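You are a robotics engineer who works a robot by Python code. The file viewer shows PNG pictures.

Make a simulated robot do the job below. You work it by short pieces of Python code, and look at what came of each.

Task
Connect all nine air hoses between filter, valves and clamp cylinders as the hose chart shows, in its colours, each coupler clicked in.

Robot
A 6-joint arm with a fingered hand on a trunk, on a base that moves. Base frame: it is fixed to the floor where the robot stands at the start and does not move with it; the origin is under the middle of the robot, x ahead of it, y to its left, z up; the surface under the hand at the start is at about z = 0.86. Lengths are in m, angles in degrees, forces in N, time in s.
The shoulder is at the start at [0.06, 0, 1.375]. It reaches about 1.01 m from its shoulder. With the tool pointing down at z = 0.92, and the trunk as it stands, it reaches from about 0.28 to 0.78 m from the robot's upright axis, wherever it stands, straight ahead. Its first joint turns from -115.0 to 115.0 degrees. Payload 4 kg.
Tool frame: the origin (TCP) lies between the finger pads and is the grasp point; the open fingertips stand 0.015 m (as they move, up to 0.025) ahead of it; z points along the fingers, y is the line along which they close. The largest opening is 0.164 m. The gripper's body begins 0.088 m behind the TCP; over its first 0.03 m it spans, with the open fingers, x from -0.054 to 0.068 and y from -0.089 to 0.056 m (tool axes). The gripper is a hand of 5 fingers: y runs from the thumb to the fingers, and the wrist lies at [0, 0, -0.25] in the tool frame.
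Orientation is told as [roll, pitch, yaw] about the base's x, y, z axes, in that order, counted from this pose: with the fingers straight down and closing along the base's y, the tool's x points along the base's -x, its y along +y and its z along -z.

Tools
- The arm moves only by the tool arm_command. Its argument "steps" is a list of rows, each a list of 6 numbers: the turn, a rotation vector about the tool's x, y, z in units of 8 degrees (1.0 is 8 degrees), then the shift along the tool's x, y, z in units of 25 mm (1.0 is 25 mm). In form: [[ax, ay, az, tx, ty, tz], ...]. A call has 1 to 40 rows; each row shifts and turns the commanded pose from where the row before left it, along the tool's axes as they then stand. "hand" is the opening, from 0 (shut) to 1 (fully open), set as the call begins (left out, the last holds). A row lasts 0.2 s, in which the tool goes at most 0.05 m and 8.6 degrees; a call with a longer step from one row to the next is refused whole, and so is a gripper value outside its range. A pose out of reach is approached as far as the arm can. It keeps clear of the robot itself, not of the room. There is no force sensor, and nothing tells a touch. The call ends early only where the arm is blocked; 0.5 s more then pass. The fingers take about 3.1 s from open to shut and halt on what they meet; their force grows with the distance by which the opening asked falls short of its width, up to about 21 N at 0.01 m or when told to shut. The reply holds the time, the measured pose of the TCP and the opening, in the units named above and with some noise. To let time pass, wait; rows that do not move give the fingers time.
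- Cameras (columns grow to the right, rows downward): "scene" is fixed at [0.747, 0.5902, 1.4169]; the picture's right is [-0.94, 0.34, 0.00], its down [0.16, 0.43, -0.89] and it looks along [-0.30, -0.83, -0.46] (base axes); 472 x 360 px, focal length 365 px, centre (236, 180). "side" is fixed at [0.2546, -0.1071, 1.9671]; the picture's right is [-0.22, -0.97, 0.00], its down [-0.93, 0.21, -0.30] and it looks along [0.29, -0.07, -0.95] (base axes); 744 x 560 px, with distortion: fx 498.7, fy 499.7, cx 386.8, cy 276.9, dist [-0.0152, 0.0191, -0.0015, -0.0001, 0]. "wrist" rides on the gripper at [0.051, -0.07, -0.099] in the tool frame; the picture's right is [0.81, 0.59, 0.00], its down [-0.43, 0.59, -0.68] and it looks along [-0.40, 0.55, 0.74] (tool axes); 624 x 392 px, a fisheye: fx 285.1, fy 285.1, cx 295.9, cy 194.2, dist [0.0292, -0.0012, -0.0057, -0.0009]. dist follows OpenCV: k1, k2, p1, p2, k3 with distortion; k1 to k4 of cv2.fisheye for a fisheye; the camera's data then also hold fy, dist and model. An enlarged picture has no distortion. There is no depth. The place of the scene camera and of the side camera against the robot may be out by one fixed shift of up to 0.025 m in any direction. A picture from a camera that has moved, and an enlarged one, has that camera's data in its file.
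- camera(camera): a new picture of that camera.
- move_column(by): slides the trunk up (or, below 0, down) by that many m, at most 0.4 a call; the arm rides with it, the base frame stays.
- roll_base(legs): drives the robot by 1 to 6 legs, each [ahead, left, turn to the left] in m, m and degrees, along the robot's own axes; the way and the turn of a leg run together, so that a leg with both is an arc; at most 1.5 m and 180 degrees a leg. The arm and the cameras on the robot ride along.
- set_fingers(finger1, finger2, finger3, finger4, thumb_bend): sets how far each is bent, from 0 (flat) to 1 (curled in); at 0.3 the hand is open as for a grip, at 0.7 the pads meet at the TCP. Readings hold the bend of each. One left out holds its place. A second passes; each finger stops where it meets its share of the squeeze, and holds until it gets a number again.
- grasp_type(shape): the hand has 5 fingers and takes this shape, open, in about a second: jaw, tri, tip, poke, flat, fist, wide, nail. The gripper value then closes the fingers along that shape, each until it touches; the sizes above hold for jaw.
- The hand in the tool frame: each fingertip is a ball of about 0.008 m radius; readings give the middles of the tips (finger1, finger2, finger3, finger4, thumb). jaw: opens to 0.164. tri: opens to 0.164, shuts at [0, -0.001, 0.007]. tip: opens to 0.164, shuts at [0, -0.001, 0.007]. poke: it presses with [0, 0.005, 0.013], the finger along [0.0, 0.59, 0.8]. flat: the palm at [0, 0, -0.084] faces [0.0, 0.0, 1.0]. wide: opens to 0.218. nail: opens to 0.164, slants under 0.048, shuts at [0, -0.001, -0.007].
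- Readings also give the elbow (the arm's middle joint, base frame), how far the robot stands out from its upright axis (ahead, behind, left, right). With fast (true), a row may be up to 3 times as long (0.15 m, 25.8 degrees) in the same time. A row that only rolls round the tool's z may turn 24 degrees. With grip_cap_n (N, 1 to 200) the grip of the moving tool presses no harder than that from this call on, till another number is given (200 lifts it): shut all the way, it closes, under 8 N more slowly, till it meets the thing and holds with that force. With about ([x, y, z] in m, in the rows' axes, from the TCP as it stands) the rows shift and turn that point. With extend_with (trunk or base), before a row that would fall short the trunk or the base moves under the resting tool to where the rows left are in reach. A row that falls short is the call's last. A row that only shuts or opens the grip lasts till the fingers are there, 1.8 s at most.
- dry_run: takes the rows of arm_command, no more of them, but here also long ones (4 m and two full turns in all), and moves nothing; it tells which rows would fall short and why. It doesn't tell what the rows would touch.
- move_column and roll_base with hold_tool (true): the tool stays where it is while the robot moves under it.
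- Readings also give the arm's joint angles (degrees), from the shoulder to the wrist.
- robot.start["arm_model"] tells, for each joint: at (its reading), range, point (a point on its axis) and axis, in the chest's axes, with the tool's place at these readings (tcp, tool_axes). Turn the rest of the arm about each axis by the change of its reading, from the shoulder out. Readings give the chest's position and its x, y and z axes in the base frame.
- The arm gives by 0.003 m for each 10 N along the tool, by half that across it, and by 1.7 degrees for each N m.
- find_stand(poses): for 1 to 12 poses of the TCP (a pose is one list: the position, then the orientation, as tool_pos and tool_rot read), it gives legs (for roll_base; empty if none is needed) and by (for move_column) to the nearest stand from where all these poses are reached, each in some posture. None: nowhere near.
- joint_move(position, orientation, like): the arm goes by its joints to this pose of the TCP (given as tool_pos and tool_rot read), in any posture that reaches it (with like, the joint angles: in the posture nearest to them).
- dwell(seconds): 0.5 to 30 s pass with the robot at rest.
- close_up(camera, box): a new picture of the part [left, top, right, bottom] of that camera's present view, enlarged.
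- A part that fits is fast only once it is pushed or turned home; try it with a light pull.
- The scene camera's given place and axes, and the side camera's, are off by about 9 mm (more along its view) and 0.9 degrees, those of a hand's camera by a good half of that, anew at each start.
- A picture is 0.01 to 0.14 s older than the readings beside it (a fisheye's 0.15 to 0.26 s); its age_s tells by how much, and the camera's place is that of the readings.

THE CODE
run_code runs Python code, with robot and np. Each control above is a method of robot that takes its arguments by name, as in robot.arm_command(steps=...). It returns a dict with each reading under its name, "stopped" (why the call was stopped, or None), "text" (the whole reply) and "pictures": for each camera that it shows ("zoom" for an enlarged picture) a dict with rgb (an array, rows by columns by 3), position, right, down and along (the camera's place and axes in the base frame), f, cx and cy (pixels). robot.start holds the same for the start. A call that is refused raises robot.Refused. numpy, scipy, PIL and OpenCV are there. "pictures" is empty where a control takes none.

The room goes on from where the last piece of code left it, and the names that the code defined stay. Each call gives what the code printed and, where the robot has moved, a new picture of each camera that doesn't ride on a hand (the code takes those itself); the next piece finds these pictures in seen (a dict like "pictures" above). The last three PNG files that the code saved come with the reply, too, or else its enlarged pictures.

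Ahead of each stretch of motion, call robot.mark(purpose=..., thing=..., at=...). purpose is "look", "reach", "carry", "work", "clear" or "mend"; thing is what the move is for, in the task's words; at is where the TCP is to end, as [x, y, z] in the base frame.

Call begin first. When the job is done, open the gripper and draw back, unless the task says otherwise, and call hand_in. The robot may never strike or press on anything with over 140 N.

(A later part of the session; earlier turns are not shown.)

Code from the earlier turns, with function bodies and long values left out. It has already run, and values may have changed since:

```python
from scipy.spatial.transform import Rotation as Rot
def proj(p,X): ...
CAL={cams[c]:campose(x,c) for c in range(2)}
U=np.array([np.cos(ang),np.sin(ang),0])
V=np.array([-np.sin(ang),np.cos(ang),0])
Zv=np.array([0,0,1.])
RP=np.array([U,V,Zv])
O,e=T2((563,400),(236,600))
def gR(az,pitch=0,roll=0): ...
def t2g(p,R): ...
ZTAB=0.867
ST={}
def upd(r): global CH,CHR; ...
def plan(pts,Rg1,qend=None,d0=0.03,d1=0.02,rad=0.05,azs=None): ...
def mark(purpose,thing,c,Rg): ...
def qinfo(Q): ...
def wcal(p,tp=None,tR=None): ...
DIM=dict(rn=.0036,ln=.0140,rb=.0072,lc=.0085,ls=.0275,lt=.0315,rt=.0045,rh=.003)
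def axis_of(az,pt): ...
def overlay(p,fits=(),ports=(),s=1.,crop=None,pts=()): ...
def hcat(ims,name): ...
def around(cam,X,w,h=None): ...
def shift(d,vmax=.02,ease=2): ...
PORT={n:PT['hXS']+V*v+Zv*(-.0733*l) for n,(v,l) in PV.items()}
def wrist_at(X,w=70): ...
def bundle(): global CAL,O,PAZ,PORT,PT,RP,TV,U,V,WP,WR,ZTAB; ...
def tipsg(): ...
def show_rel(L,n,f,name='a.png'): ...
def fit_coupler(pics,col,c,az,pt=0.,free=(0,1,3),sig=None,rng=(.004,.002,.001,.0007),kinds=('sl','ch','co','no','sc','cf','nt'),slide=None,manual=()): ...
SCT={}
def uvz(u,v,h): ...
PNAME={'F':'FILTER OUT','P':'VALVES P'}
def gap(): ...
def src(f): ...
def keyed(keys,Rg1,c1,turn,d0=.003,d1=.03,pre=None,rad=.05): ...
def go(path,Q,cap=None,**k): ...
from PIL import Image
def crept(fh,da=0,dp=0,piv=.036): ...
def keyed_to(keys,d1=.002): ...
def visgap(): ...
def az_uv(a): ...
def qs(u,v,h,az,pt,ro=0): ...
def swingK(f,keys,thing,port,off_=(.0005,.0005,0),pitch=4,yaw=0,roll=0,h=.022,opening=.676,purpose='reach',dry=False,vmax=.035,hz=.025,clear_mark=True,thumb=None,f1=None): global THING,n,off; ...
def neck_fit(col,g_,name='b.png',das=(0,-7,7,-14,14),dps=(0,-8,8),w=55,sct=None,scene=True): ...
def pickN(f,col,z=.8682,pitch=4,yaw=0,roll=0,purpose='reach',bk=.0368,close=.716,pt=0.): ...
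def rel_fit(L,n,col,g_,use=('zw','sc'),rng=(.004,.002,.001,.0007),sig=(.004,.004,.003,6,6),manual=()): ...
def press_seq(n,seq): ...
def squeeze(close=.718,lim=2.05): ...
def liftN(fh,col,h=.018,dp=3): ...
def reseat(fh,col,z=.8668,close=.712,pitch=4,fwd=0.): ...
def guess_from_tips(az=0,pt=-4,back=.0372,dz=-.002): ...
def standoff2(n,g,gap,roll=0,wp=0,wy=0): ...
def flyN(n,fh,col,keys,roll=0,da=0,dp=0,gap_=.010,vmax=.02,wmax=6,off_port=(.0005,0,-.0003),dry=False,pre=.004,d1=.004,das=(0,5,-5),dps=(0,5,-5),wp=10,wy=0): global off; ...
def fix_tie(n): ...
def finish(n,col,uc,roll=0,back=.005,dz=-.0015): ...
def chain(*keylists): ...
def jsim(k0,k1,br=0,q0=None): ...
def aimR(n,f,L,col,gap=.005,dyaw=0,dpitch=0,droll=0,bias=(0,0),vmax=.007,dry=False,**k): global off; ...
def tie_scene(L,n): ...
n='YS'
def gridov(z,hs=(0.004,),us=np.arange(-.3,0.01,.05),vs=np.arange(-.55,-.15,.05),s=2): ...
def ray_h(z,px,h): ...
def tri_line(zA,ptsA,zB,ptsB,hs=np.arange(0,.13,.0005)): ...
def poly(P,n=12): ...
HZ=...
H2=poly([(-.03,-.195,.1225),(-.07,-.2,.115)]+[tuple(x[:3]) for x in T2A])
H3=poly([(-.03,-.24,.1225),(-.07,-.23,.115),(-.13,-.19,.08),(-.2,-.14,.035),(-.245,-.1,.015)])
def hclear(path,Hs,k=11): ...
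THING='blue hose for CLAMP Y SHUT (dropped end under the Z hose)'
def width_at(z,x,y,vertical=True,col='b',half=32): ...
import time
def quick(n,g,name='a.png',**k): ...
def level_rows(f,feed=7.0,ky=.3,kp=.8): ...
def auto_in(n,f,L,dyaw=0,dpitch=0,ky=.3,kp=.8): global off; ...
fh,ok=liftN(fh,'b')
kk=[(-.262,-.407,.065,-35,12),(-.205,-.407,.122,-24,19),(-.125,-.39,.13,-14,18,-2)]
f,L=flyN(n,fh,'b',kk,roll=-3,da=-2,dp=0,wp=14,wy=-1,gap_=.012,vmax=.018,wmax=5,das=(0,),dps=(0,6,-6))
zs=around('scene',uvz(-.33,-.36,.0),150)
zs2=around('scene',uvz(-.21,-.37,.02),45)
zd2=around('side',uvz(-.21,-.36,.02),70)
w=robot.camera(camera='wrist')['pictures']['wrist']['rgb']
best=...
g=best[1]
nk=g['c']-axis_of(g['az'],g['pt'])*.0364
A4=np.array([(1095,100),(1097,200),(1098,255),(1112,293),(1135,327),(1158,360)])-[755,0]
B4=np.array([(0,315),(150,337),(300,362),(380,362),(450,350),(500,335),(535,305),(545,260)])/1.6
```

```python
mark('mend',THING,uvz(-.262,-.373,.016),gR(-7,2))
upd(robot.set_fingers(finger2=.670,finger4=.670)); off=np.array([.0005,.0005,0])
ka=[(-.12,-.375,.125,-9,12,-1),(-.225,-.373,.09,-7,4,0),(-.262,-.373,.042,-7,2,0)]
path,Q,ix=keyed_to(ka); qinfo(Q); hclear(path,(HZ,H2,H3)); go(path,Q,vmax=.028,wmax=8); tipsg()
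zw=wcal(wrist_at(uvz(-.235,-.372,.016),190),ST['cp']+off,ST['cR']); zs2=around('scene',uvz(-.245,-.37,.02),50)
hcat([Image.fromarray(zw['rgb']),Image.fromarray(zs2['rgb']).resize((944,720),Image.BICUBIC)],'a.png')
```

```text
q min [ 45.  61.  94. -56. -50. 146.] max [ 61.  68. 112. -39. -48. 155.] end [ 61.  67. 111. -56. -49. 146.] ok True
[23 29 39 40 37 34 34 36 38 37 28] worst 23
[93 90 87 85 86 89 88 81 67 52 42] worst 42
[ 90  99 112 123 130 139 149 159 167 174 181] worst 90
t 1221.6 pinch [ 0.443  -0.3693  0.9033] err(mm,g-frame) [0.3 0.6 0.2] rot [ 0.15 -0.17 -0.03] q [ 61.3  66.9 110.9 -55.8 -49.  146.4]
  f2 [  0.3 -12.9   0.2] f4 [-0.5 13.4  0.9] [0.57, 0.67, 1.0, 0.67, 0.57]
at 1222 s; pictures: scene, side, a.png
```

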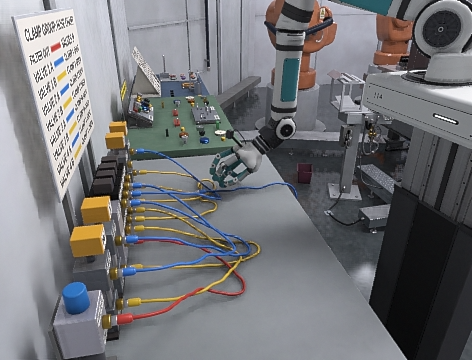

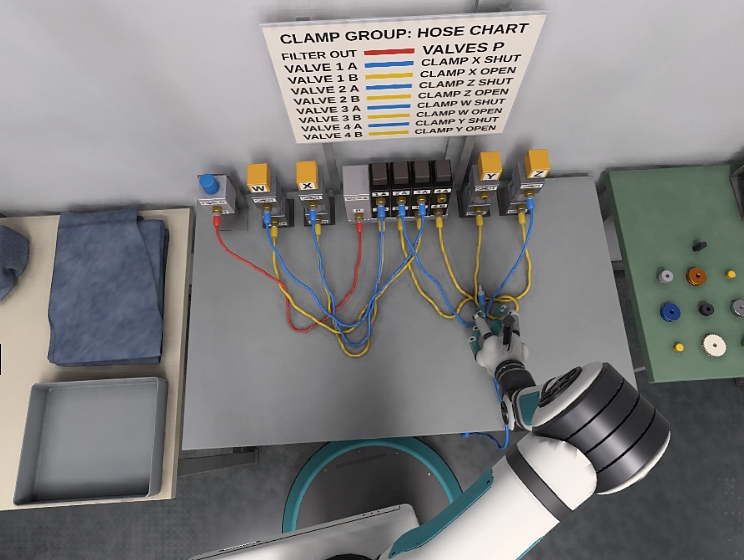

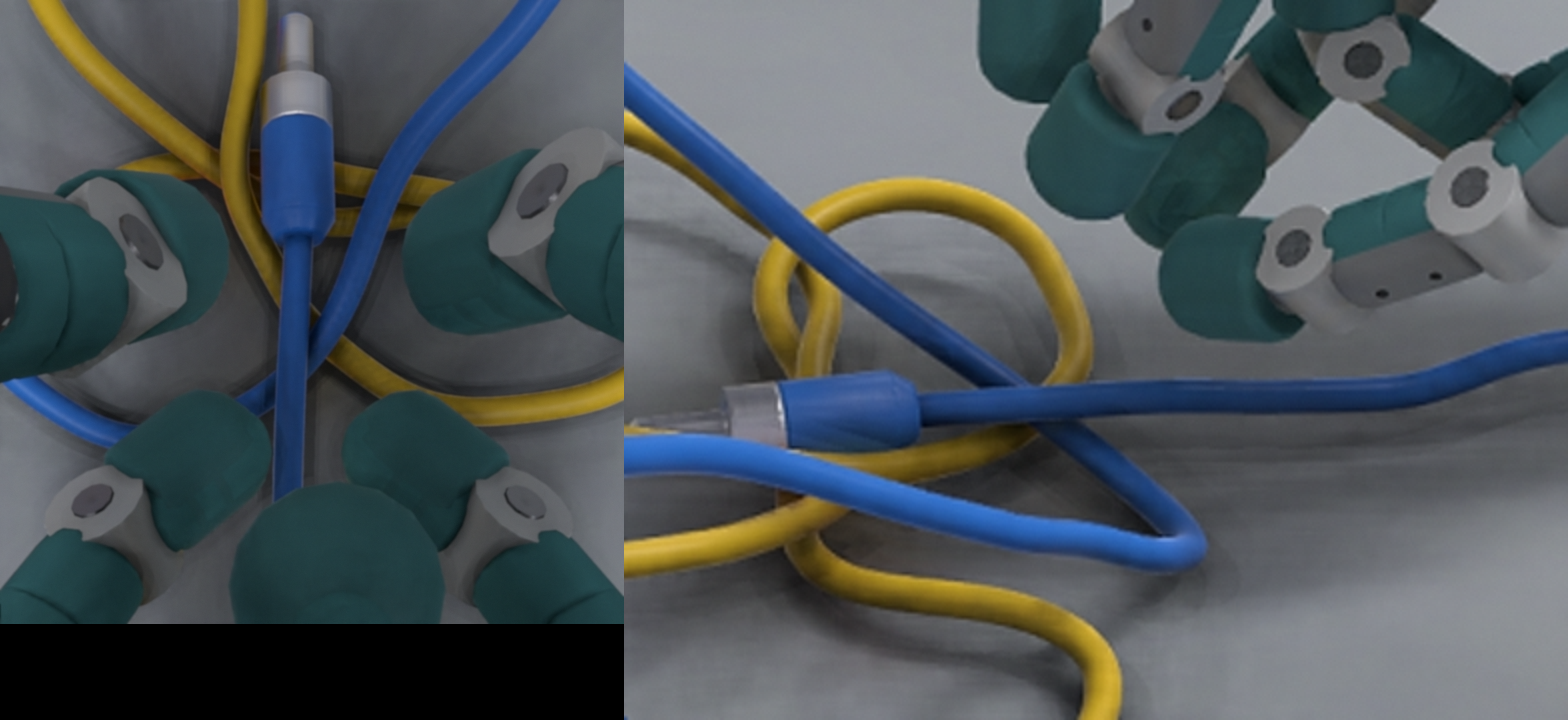

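```python
A5=[]
for y in (250,290,340,400,440,480):
    x=int(np.interp(y,[240,340,480],[298,293,288])); w_,xc=width_at(zw,x,y,half=22); A5.append((xc if abs(xc-x)<3 else x,y)); print(y,x,round(xc,1),round(w_,1))
B5=(np.array([(922,409),(1000,405),(1100,398),(1200,396),(1300,396),(1400,391),(1480,365)])-[624,0])/2
T5=tri_line(zw,A5,zs2,B5,np.arange(0,.04,.0002)); print(np.round(T5,4))
g=fit_coupler([zw,zs2],'b',g['c'],g['az'],-3,free=(0,1,2,3,4),sig=(.004,.004,.006,6,10)); print(np.round(RP@(g['c']-O),4),'h',g['c'][2]-ZTAB,g['az'],g['pt'],g['n'],g['inl'])
# where does the scene camera see the fingertip compared with the readings?
T=ST['tips']@ST['R'].T+ST['p']; print('f4 tip px',proj(zs2,T[3][None])*2+[624,0],'h',T[3][2]-ZTAB, 'r px',.008*zs2['f']/((T[3]-zs2['position'])@zs2['along'])*2)
A6=[(352,280),(335,320),(310,360),(262,395)]; B6=(np.array([(800,240),(900,315),(1000,378),(1080,440),(1150,490),(1185,530)])-[624,0])/2
print(np.round(tri_line(zw,A6,zs2,B6,np.arange(0,.05,.0002)),4))
```

```text
250 297 297.3 27.2
290 295 295.3 29.1
340 293 292.8 29.2
400 290 290.2 29.3
440 289 288.6 29.3
480 288 287.2 29.2
[[-0.2161 -0.3697  0.014   0.3826]
 [-0.2244 -0.3697  0.0136  0.2804]
 [-0.2346 -0.3697  0.0132  0.2043]
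 [-0.2469 -0.3697  0.0128  0.0637]
 [-0.2548 -0.3698  0.012   0.3549]
 [-0.2628 -0.3699  0.0114  0.443 ]]
[-0.1823 -0.3678 -0.1079] h 0.014627507761231118 -6.418745769539508 0.9487686066578905 [39, 29] 0.8767123287671232
f4 tip px [[1208.6535  258.2301]] h 0.04317674682451711 r px 48.386077137168854
[[-0.2235 -0.3807  0.018   0.6314]
 [-0.2302 -0.3779  0.0136  0.3284]
 [-0.2372 -0.3734  0.0086  0.6255]
 [-0.2443 -0.3639  0.0056  0.4699]]
at 1222 s; pictures: none, as the robot has not moved
```

```python
goal=uvz(-.2615,-.3699,.0098)-off
path,Q=plan([goal+Zv*.012,goal],gR(-9,0),d0=0,d1=.009,rad=.004); go(path,Q,vmax=.009,wmax=4); tipsg()
upd(robot.set_fingers(finger2=.716,finger4=.716)); tipsg(); print('vis %.2f gap %.1f'%(visgap(),gap()))
zw=wcal(wrist_at(uvz(-.228,-.37,.014),215),ST['cp']+off,ST['cR']); zs2=around('scene',uvz(-.235,-.37,.02),45)
hcat([Image.fromarray(zw['rgb']),Image.fromarray(zs2['rgb']).resize((818,624),Image.BICUBIC)],'a.png')
```

```text
t 1225.5 pinch [ 0.4432 -0.3664  0.8709] err(mm,g-frame) [-0.1  1.   0.1] rot [ 0.1  -0.21 -0.21] q [ 59.7  70.9 108.4 -51.  -47.8 144.8]
  f2 [  0.3 -12.9   0.2] f4 [-0.5 13.4  0.9] [0.57, 0.67, 1.0, 0.67, 0.57]
  f2 [  1.7 -10.5   2. ] f4 [ 0.8 10.1  1.5] [0.57, 0.69, 1.0, 0.69, 0.57]
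vis 2.79 gap 20.6
at 1227 s; pictures: scene, side, a.png
```

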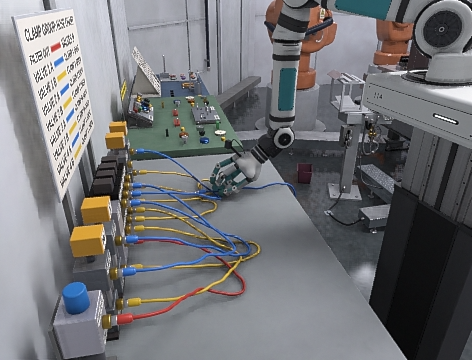

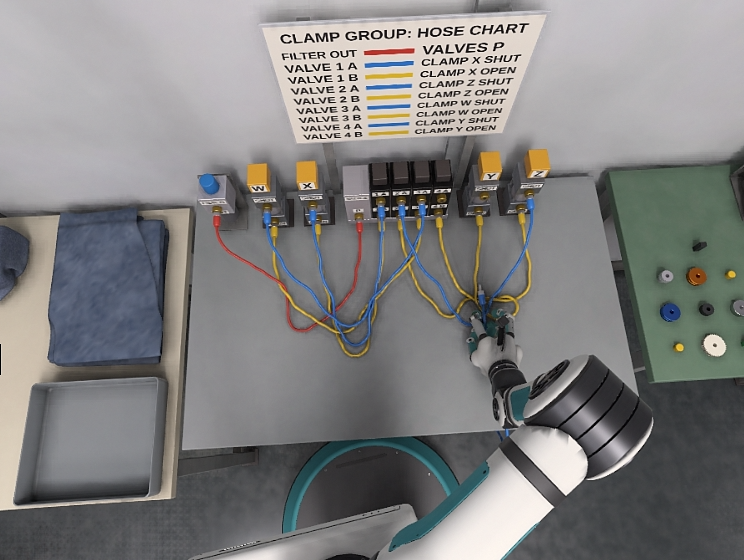

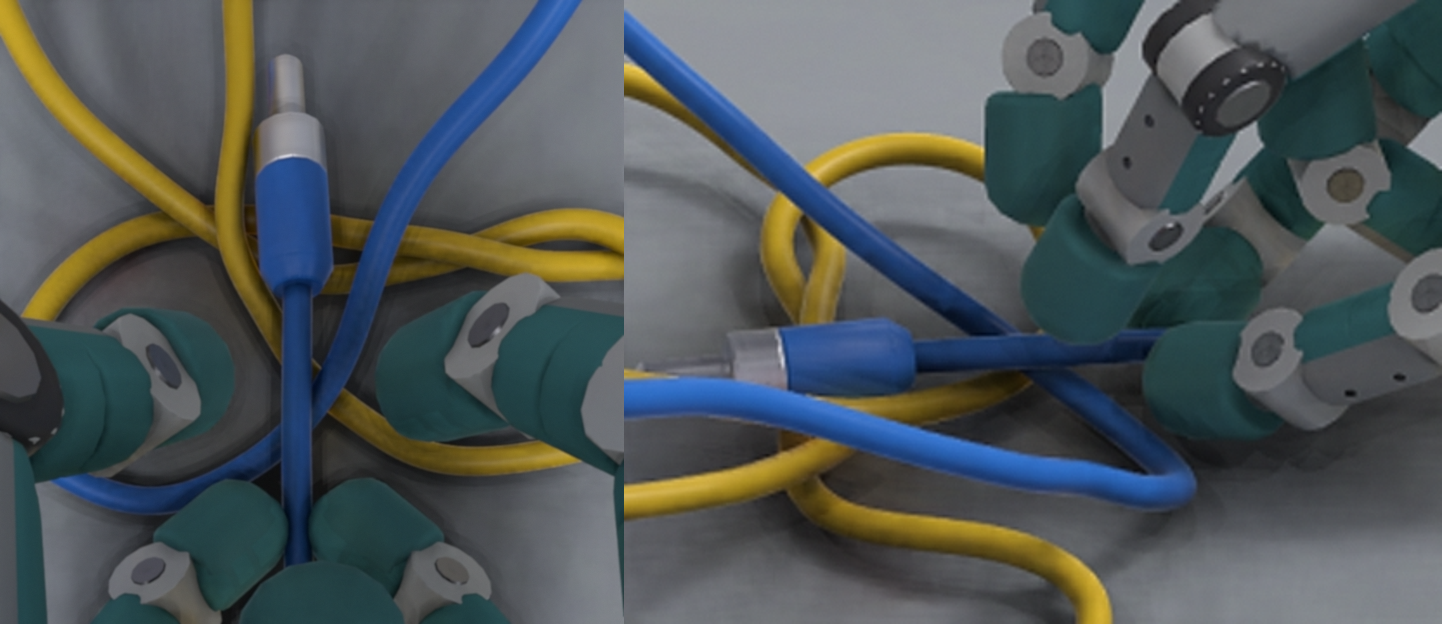

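```python
upd(robot.set_fingers(finger2=.682,finger4=.682))
shift(-Zv*.0022,vmax=.002,ease=1)
upd(robot.set_fingers(finger2=.716,finger4=.716)); tipsg(); print('vis %.2f gap %.1f'%(visgap(),gap()))
zw=wcal(wrist_at(uvz(-.245,-.37,.014),120),ST['cp']+off,ST['cR']); zs2=around('scene',uvz(-.245,-.37,.02),35)
hcat([Image.fromarray(zw['rgb']),Image.fromarray(zs2['rgb']).resize((818,624),Image.BICUBIC)],'a.png')
```

```text
t 1230.4 pinch [ 0.4438 -0.3666  0.8713] err(mm,g-frame) [0.5 1.  2.7] rot [ 0.1  -0.21 -0.21] q [ 59.7  71.1 108.2 -51.  -47.8 144.8]
  f2 [ 0.7 -9.4  1.8] f4 [2.  8.9 0.3] [0.57, 0.68, 1.0, 0.68, 0.57]
vis 2.98 gap 18.3
at 1232 s; pictures: scene, side, a.png
```

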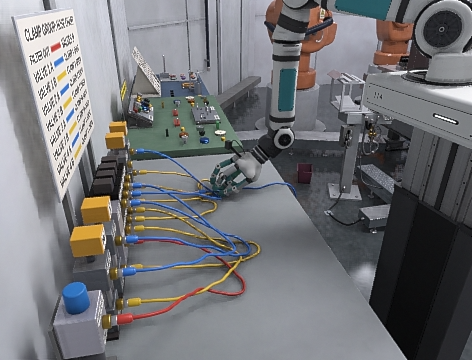

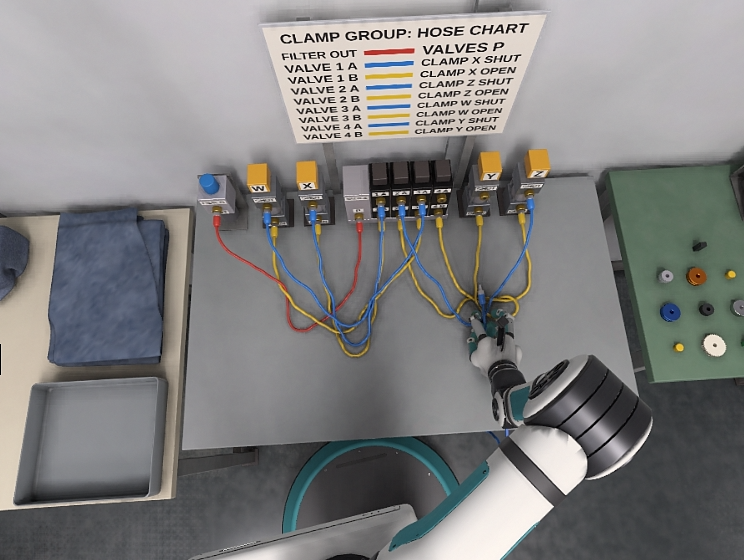

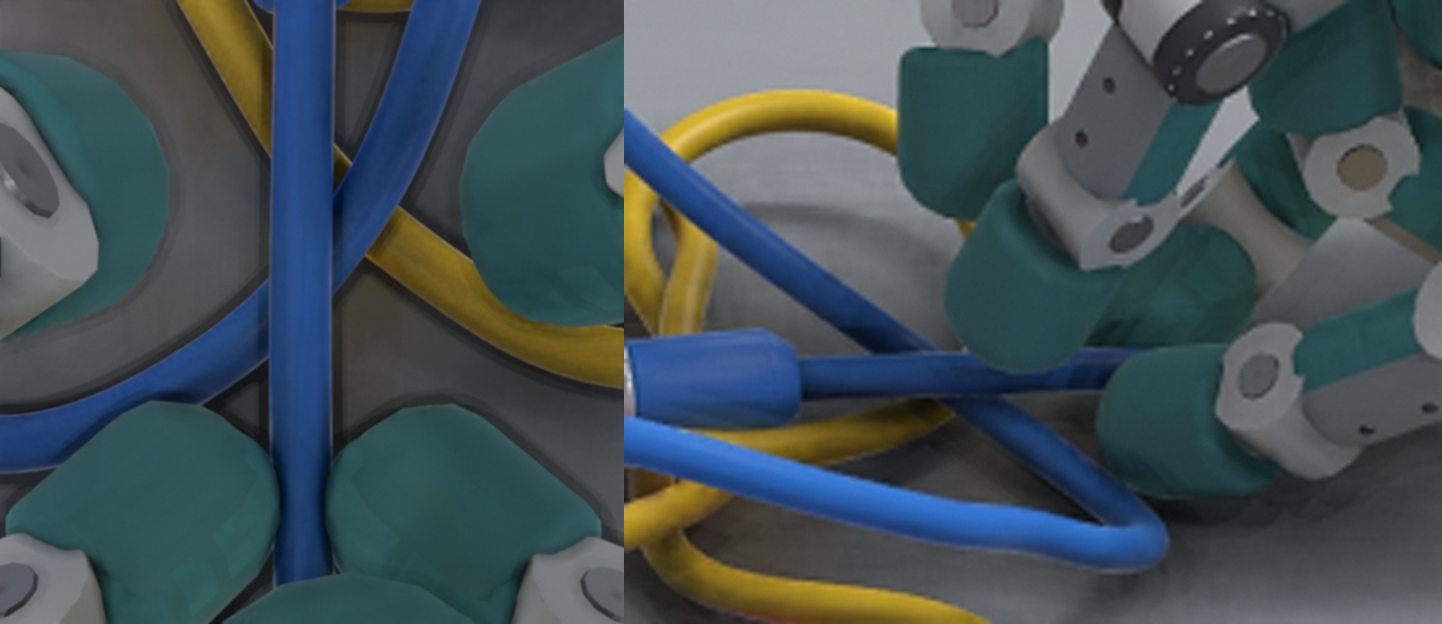

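```python
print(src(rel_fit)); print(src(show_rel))
def hand_fit(guess,name='a.png',dps=(0,-5,5,-10),das=(0,),piv=.06):
    cc,Rg=t2g(ST['cp']+off,ST['cR']); X=cc+Rg@guess['c']
    zw=wcal(wrist_at(X-Rg[:,0]*.012,170),ST['cp']+off,ST['cR']); zs=around('scene',X-Rg[:,0]*.02,50); best=None
    for da in das:
        for dp in dps:
            g2=crept(guess,da,dp,piv); a=Rg@axis_of(g2['az'],g2['pt'])
            try: g=fit_coupler([zw,zs],'b',cc+Rg@g2['c'],np.degrees(np.arctan2(a[1],a[0])),np.degrees(np.arcsin(a[2])),free=(0,1,2,3,4),sig=(.005,.005,.006,6,8))
            except Exception as e: continue
            s=sum(g['n'])*g['inl']
            if best is None or s>best[0]: best=(s,g)
    g=best[1]; a=Rg.T@axis_of(g['az'],g['pt']); out=dict(c=Rg.T@(g['c']-cc),az=np.degrees(np.arctan2(a[1],a[0])),pt=np.degrees(np.arcsin(a[2])),n=g['n'],w=g)
    print('in hand',np.round(out['c']*1000,1),'yaw %.1f pitch %.1f | world yaw %.1f pitch %.1f'%(out['az'],out['pt'],g['az']-PAZ,g['pt']),g['n'],round(g['inl'],2))
    hcat([overlay(zw,[g],s=1),overlay(zs,[g],s=1.73)],name); return out
mark('carry',THING,PORT[n]-U*.10,gR(PAZ,14))
ka=[(-.258,-.370,.03,-9,4),(-.245,-.371,.055,-9,8)]
path,Q,ix=keyed_to(ka); go(path,Q,vmax=.009,wmax=3); tipsg(); print('vis %.2f'%visgap())
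fh=hand_fit(dict(c=np.array([.079,.002,-.003]),az=2,pt=-5))
```

```text
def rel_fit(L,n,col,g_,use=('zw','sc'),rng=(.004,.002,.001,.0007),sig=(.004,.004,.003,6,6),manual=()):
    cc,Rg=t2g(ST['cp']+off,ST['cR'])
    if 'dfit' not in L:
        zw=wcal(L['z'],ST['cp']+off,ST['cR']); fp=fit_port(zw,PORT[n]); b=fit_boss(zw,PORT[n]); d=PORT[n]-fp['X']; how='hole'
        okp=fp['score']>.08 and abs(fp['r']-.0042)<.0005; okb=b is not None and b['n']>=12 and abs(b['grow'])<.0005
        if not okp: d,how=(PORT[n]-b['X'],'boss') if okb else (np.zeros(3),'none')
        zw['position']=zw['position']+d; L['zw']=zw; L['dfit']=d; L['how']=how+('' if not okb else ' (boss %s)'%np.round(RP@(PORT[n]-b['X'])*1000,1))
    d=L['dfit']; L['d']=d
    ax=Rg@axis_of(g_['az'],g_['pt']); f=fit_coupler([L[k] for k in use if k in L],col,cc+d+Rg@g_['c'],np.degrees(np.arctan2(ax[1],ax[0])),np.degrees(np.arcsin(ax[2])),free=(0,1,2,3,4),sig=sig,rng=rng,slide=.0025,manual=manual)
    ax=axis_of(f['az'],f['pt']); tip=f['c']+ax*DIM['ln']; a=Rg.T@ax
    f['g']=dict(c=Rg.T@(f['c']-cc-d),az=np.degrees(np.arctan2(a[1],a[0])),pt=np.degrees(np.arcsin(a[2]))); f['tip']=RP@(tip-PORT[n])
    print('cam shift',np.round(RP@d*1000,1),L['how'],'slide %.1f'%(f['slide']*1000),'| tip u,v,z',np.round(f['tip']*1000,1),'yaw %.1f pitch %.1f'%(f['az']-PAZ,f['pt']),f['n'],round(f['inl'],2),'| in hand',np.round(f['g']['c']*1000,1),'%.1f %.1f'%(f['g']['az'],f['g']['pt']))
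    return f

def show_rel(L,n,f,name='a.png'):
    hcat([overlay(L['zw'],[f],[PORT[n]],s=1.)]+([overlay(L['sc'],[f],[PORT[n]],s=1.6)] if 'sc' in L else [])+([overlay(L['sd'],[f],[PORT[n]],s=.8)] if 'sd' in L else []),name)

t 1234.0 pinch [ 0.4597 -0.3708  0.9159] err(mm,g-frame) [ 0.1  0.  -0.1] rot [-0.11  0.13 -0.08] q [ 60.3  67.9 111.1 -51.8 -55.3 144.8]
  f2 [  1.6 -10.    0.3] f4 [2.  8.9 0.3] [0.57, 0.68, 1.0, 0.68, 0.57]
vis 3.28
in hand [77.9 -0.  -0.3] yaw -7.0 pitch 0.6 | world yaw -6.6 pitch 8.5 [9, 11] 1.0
at 1234 s; pictures: scene, side, a.png
```

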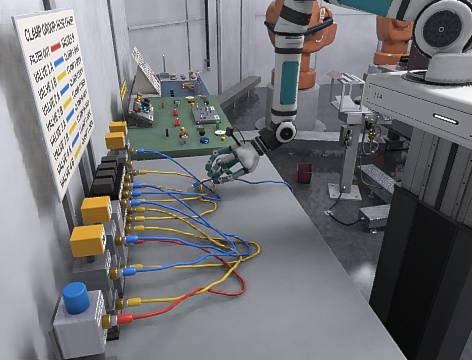

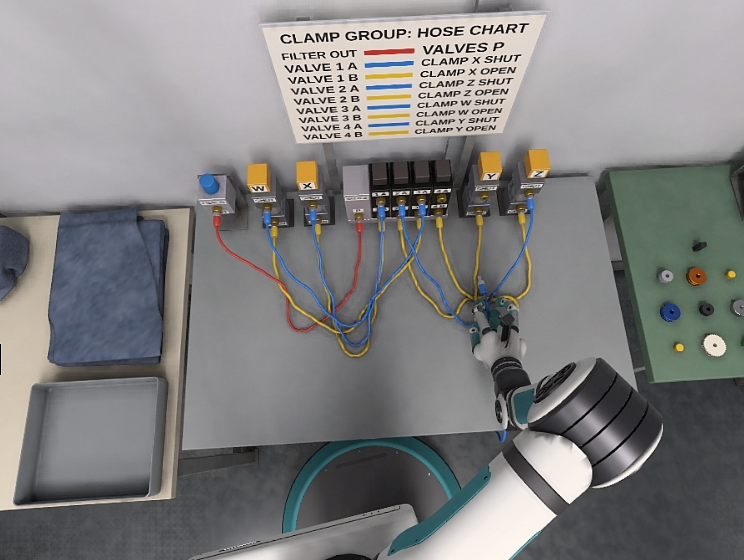

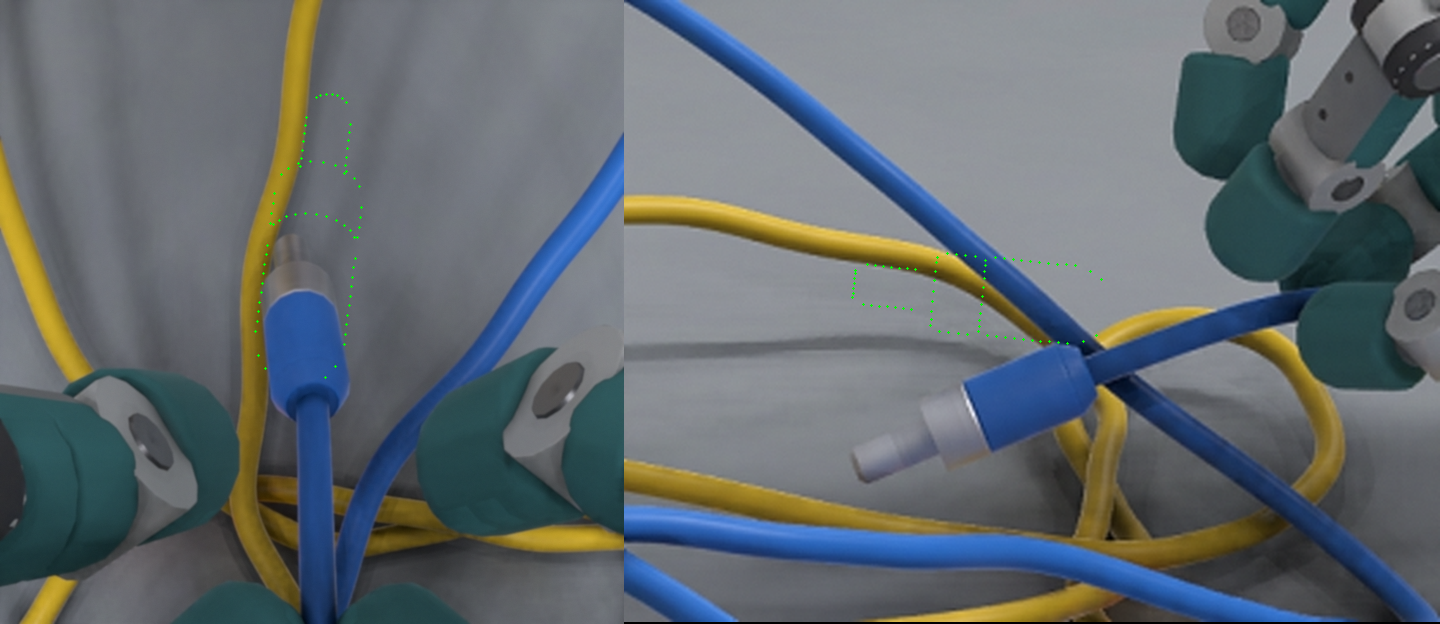

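```python
def gmodel(az,pt,l=.047): return dict(c=axis_of(az*.8,pt+6)*l+axis_of(az,pt)*DIM['lt']+np.array([.001,0,.002]),az=az,pt=pt)
fh=hand_fit(gmodel(6,-30),dps=(0,-4,4),das=(0,4),piv=.075); print(gmodel(fh['az'],fh['pt'])['c'])
```

```text
in hand [ 76.1   3.6 -29.5] yaw 6.6 pitch -24.9 | world yaw 6.8 pitch -16.9 [35, 43] 0.95
[ 0.0745  0.0075 -0.0268]
at 1237 s; pictures: a.png
```

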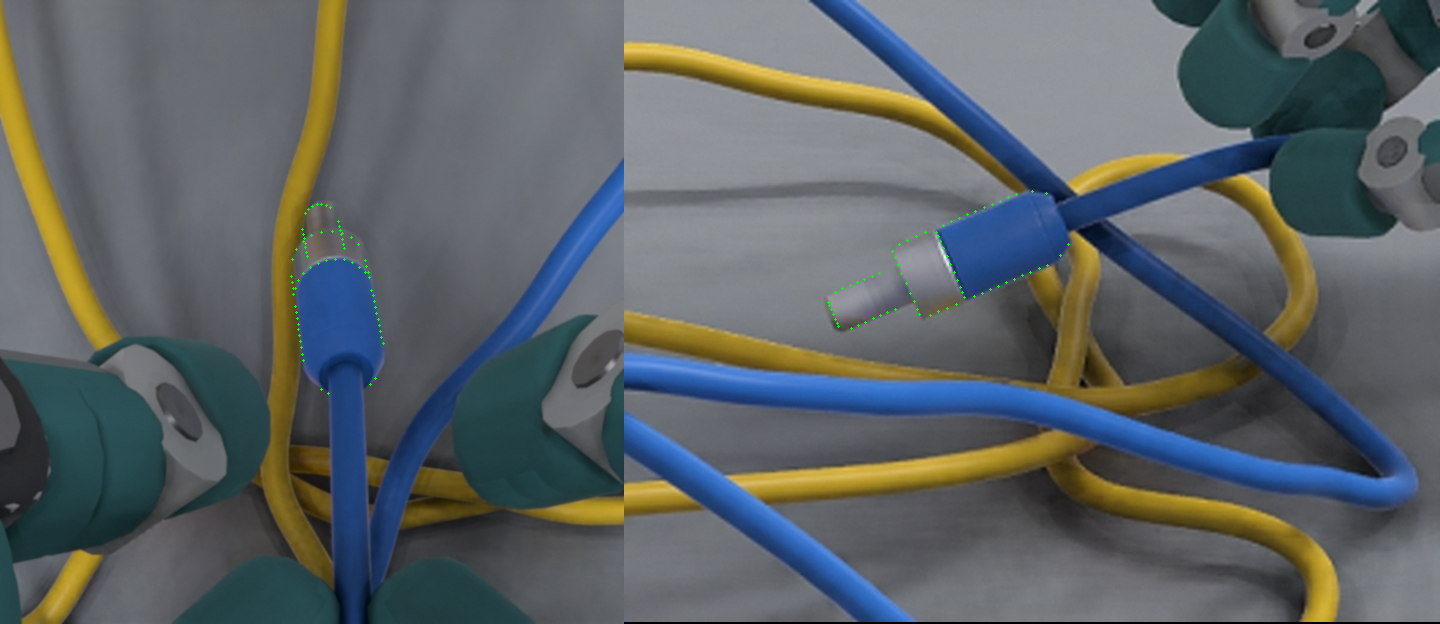

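```python
def measM(n,g_,name='a.png',dps=(0,),das=(0,),piv=.075,rng=(.003,.002,.001,.0007),w=140):
    import io,contextlib
    cc,Rg=t2g(ST['cp']+off,ST['cR']); X=(PORT[n]+cc+Rg@g_['c'])/2-U*.010
    L=dict(z=wrist_at(X,w)); L['sc']=around('scene',X-U*.008,min(65,365*.11/np.linalg.norm(X-CAL['scene'][0]))); L['sc']['position']=L['sc']['position']+SCT[n]; best=None
    for da in das:
        for dp in dps:
            buf=io.StringIO()
            try:
                with contextlib.redirect_stdout(buf): f=rel_fit(L,n,'b',crept(g_,da,dp,piv),rng=rng,sig=(.003,.003,.003,4,4))
            except Exception: continue
            s=(f['n'][0]+1.5*f['n'][1])*f['inl']
            if best is None or s>best[0]: best=(s,f,buf.getvalue())
    print(best[2],end=''); show_rel(L,n,best[1],name); return best[1],L
kk=[(-.222,-.372,.095,-11,15),(-.17,-.377,.122,-13,21)]
off_=np.array([.0005,0,-.0003]); c1,Rg1=standoff2(n,fh,.02,-3,-2,2); c1=c1-off_
path,Q,ix=keyed(kk,Rg1,c1,0,d1=.004,pre=U*.004); qinfo(Q); print(RP@(c1-PORT[n]))
mark('carry',THING,c1,Rg1); go(path,Q,vmax=.012,wmax=4); tipsg(); off=off_; print('vis %.2f'%visgap())
f,L=measM(n,fh,dps=(0,3,6,9,12,-3,-6),das=(0,-3))
```

```text
q min [ 50.  66. 102. -52. -65. 145.] max [ 60.  69. 112. -38. -55. 150.] end [ 50.  69. 102. -38. -64. 150.] ok True
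[-0.1171  0.0015 -0.0018]
t 1240.1 pinch [ 0.5847 -0.4     0.9818] err(mm,g-frame) [ 0.4 -1.  -0.1] rot [0.06 0.32 0.18] q [ 49.7  68.6 101.9 -38.6 -63.3 149.8]
  f2 [  1.6 -10.    0.3] f4 [1.6 9.8 0.9] [0.57, 0.68, 1.0, 0.68, 0.57]
vis 2.94
cam shift [-0.4  0.2 -0.8] hole (boss [-0.3  0.2 -0.5]) slide -0.3 | tip u,v,z [-20.8  -0.4   0.4] yaw 0.5 pitch -3.1 [43, 58] 0.96 | in hand [ 76.5   3.4 -28. ] 5.0 -26.0
at 1240 s; pictures: scene, side, a.png
```

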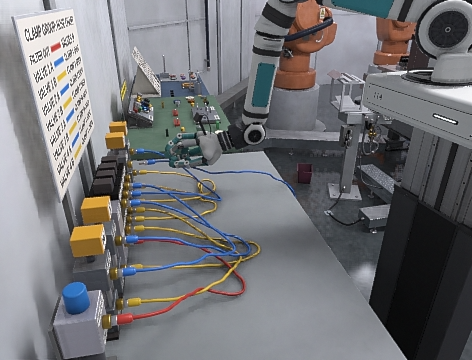

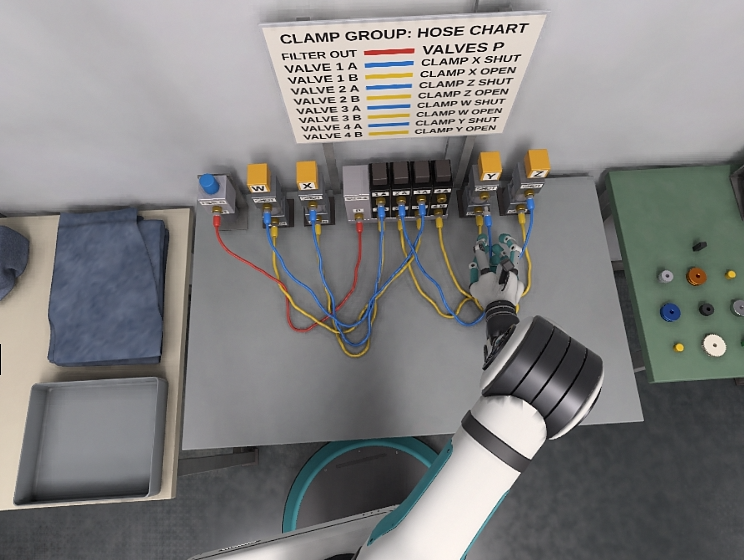

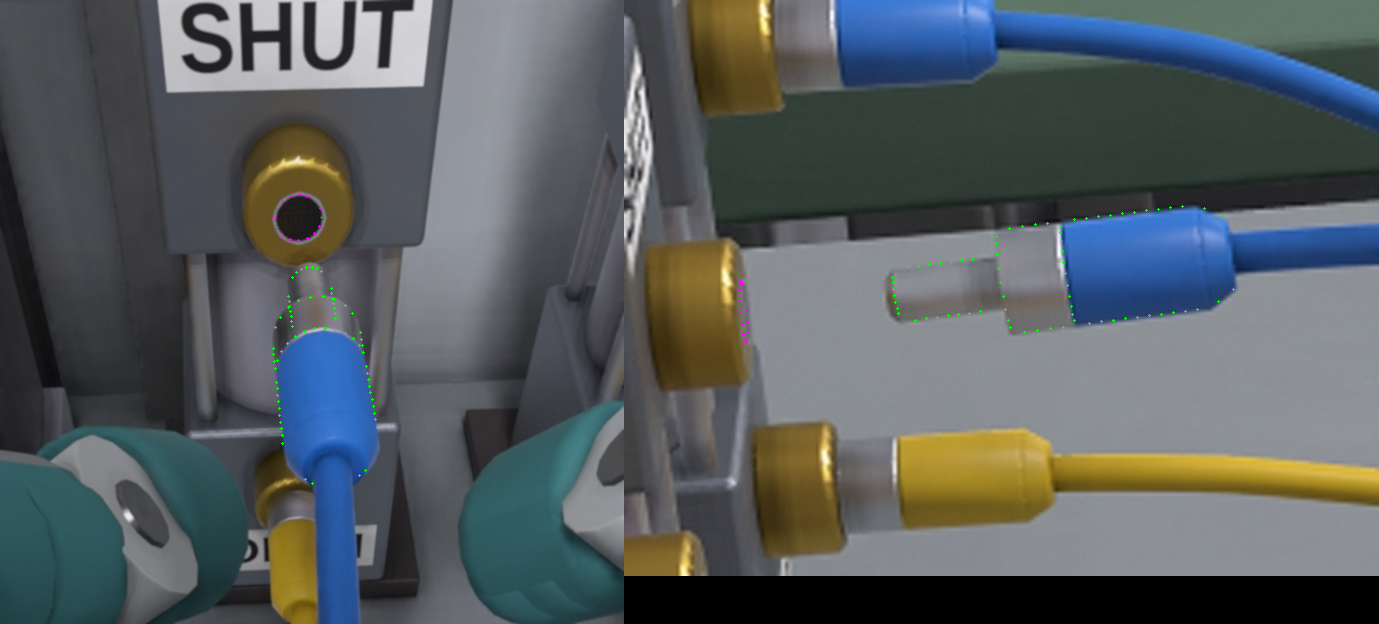

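```python
def aimM(n,f,L,gap=.003,dyaw=0,dpitch=0,vmax=.006,name='a.png'):
    global off
    cc,Rg=t2g(ST['cp'],ST['cR']); ax=axis_of(f['az'],f['pt']); tip=f['c']+ax*DIM['ln']; tipc=tip-L['d']-off
    dR=Rot.from_rotvec(Zv*np.radians(dyaw)).as_matrix()@Rot.from_rotvec(-V*np.radians(dpitch)).as_matrix()
    goal=tipc+(PORT[n]-U*gap-tip); c1,Rg1=goal+dR@(cc-tipc),dR@Rg
    path,Q=plan([c1-U*min(.003,max(0,(c1-cc)@U*.5)),c1],Rg1,d0=0,d1=.001,rad=.003)
    mark('work',THING+', into '+PNAME[n],c1+U*.012,Rg1); go(path,Q,vmax=vmax,wmax=3.5,ease=1)
    off=off+L['d']; L['d']=np.zeros(3); return measM(n,f['g'],name,dps=(0,-1.5,1.5),w=120)
f,L=aimM(n,f,L,dpitch=1.5); t=f['tip']*1000
if abs(t[1])<1.5 and abs(t[2])<1.5 and -5.5<t[0]<-1.2:
    off=off+L['d']; L['d']=np.zeros(3); du=3.5-t[0]
    press_seq(n,[(du*.2,-t[1],-t[2],0,0),(du*.4,0,0,0,0),(du*.4,0,0,0,0)])
    f,L=measM(n,f['g'],'b.png',dps=(0,-1.5,1.5),w=120); print('vis %.2f'%visgap())
```

```text
t 1241.8 pinch [ 0.6025 -0.4018  0.9788] err(mm,g-frame) [ 0.3 -0.3 -0.1] rot [0.27 0.02 0.12] q [ 48.5  70.8  98.4 -37.7 -63.9 150.8]
cam shift [-0.2 -0.8 -0.2] hole (boss [ 0.1 -0.7  0.2]) slide 1.7 | tip u,v,z [-2.9  0.6 -1.6] yaw -0.5 pitch -3.7 [37, 56] 0.94 | in hand [ 76.3   5.1 -28.9] 4.0 -28.2
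at 1242 s; pictures: scene, side, a.png
```

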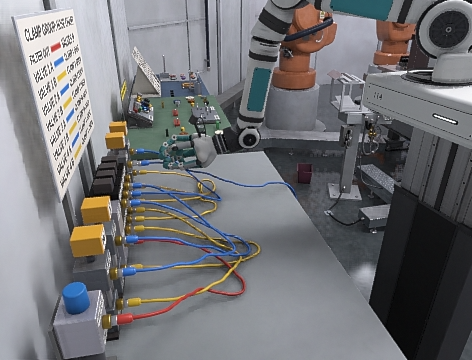

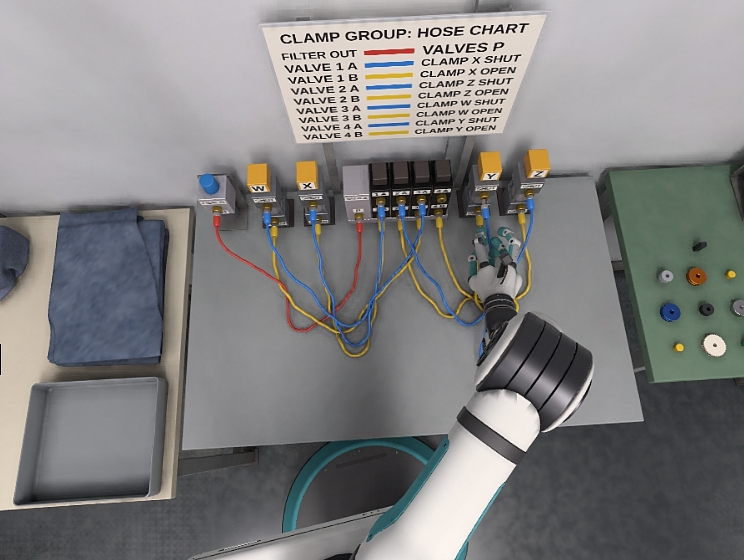

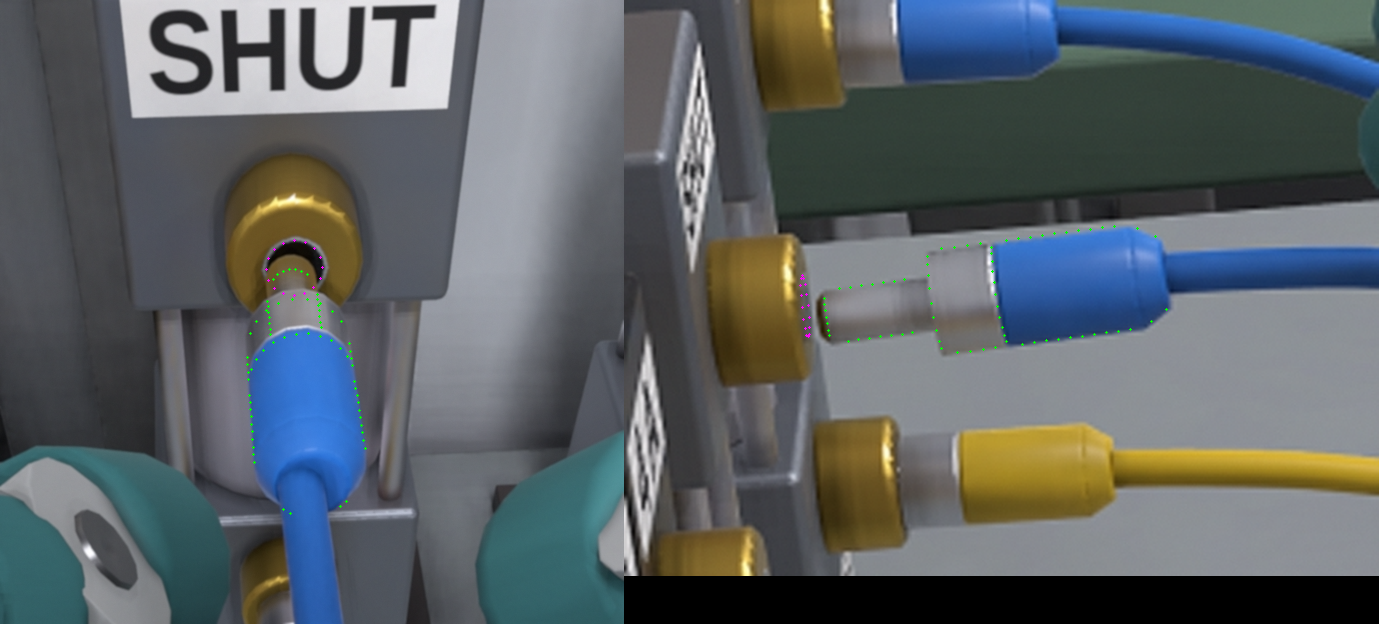

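```python
f,L=measM(n,f['g'],'a.png',dps=(0,-1.5,1.5),w=120); t=f['tip']*1000
if abs(t[1])<2.2 and abs(t[2])<2.8 and -5.5<t[0]<-1.2:
    off=off+L['d']; L['d']=np.zeros(3); du=3.5-t[0]
    press_seq(n,[(0,-t[1],-t[2]+.3,0,0),(du*.3,0,0,0,0),(du*.35,0,0,0,0),(du*.35,0,0,0,0)])
    f,L=measM(n,f['g'],'b.png',dps=(0,-1.5,1.5),w=120); print('vis %.2f'%visgap())
```

```text
cam shift [ 0.  -1.   0.2] hole (boss [ 0.3 -0.9  0.6]) slide 16.7 | tip u,v,z [-2.4  0.4  0.9] yaw -2.9 pitch 1.3 [28, 15] 0.92 | in hand [ 76.8   5.7 -28.2] 1.3 -23.3
t 1245.8 pinch [ 0.6085 -0.4024  0.9777] err(mm,g-frame) [ 0.1  0.5 -0.5] rot [ 0.27 -0.06  0.08] q [ 48.1  71.1  97.5 -37.4 -63.4 151.1]
  f2 [  1.6 -10.    0.3] f4 [1.6 9.8 0.9] [0.57, 0.68, 1.0, 0.68, 0.57]
   tips mid (reading) [-91.7   1.8  -4.6] f2 [-92.3  -8.   -4.9] f4 [-91.2  11.7  -4.4]
cam shift [-0.   0.6 -0.1] hole (boss [0.2 0.6 0.2]) slide -17.1 | tip u,v,z [ 2.7 -0.5  0.9] yaw -7.0 pitch 4.9 [24, 12] 0.88 | in hand [ 76.1   5.6 -28.1] -3.2 -19.6
vis 2.98
at 1247 s; pictures: scene, side, a.png, b.png
```

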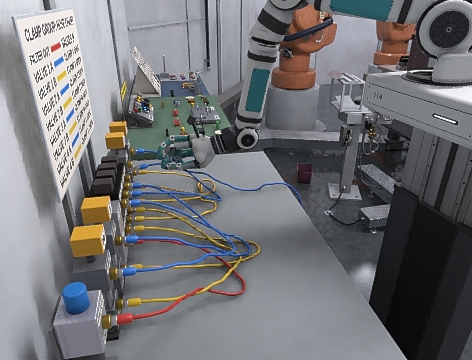

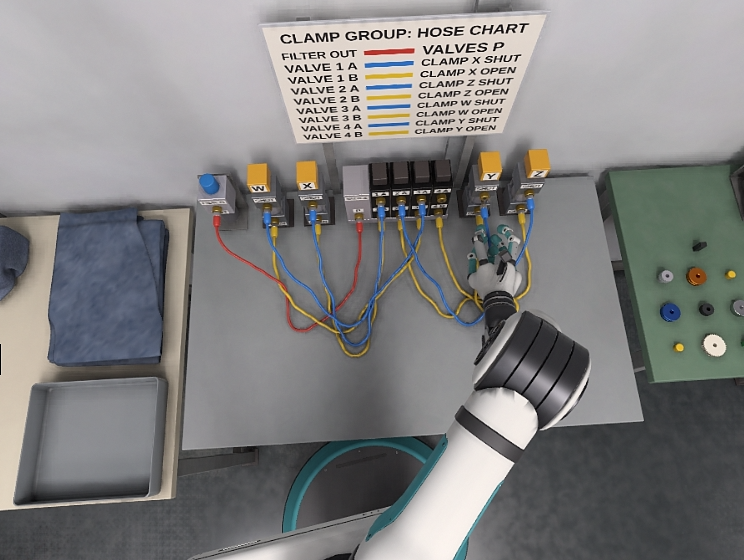

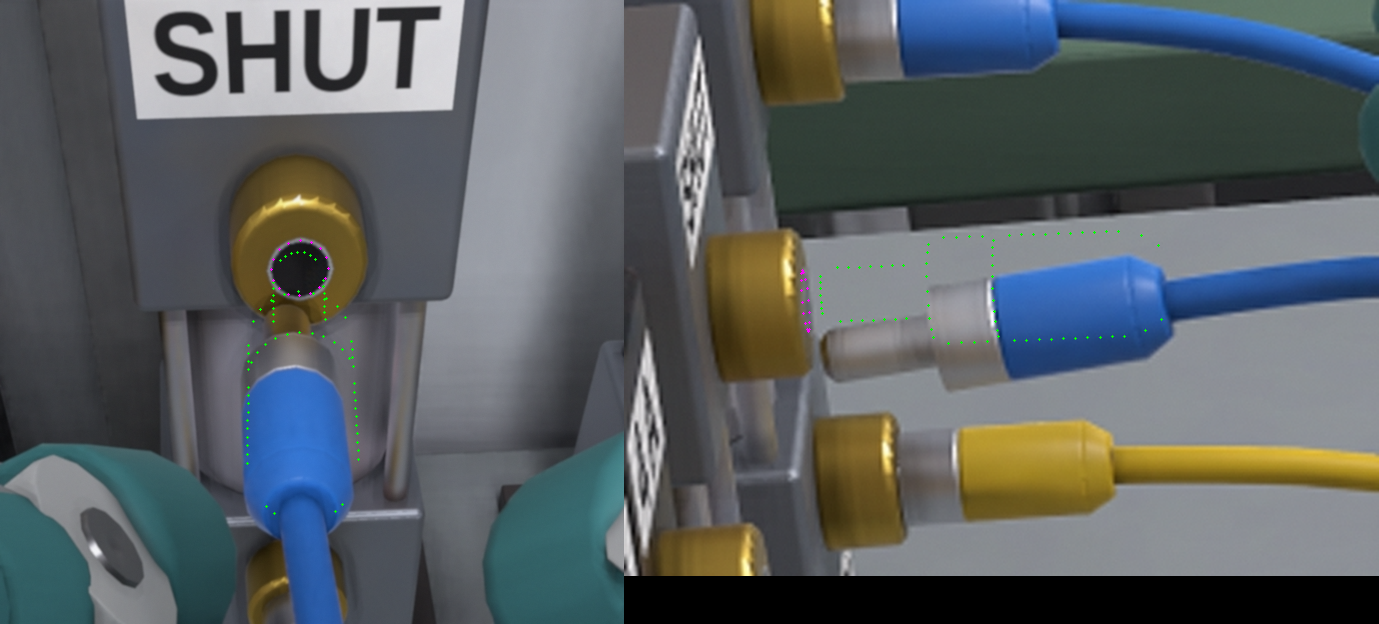

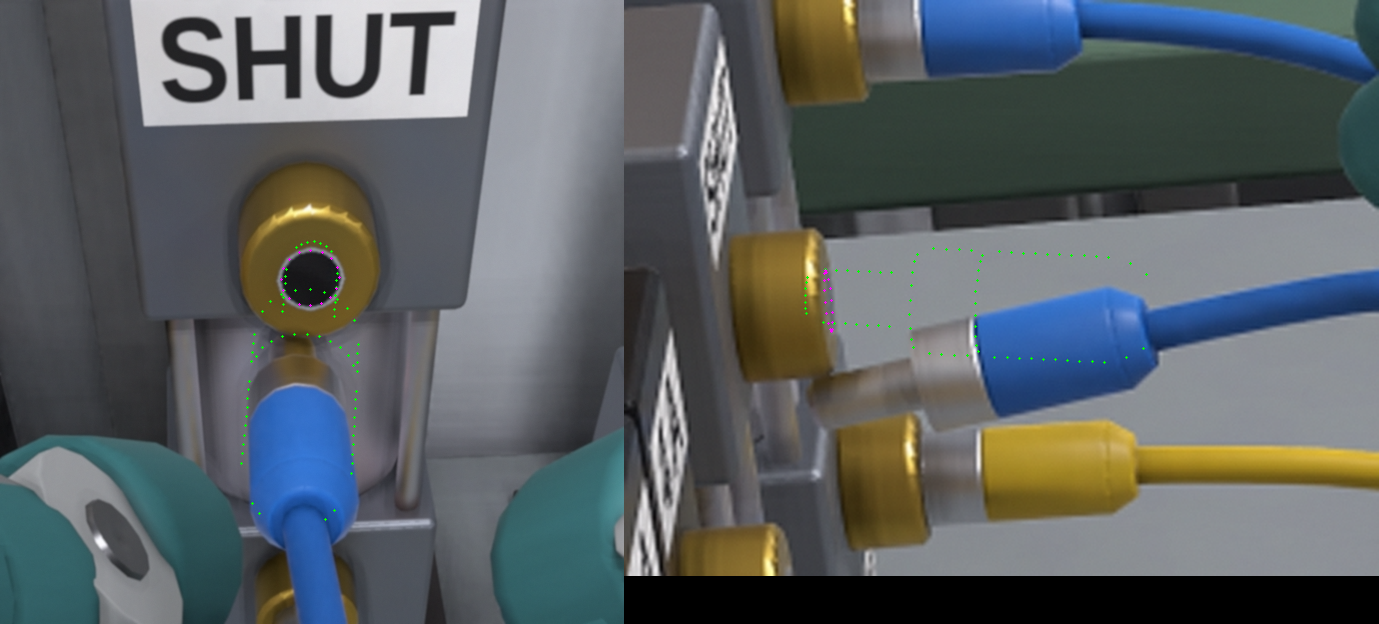

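```python
import io,contextlib
def refit(L,g_,dps,das=(0,),piv=.075):
    best=None
    for da in das:
        for dp in dps:
            buf=io.StringIO(); t0=time.time()
            try:
                with contextlib.redirect_stdout(buf): f=rel_fit(L,n,'b',crept(g_,da,dp,piv),rng=(.003,.002,.001,.0007),sig=(.003,.003,.003,4,4))
            except Exception: continue
            s=(f['n'][0]+1.5*f['n'][1])*f['inl']; print(da,dp,round(s),round(time.time()-t0,2))
            if best is None or s>best[0]: best=(s,f,buf.getvalue())
    print(best[2]); return best[1]
g0=dict(c=np.array([.0763,.0051,-.0289]),az=4,pt=-28.2)
fz=refit(L,g0,(-4,-6,-8,-10,-12)); show_rel(L,n,fz,'a.png')
```

```text
0 -4 31 3.11
0 -6 125 1.94
0 -8 120 1.53
0 -10 123 1.43
0 -12 70 2.31
cam shift [-0.   0.6 -0.1] hole (boss [0.2 0.6 0.2]) slide -0.8 | tip u,v,z [  2.9   2.8 -14.5] yaw -0.9 pitch -9.5 [50, 53] 0.96 | in hand [ 71.4   7.3 -38.8] 3.7 -34.0
at 1247 s; pictures: a.png
```

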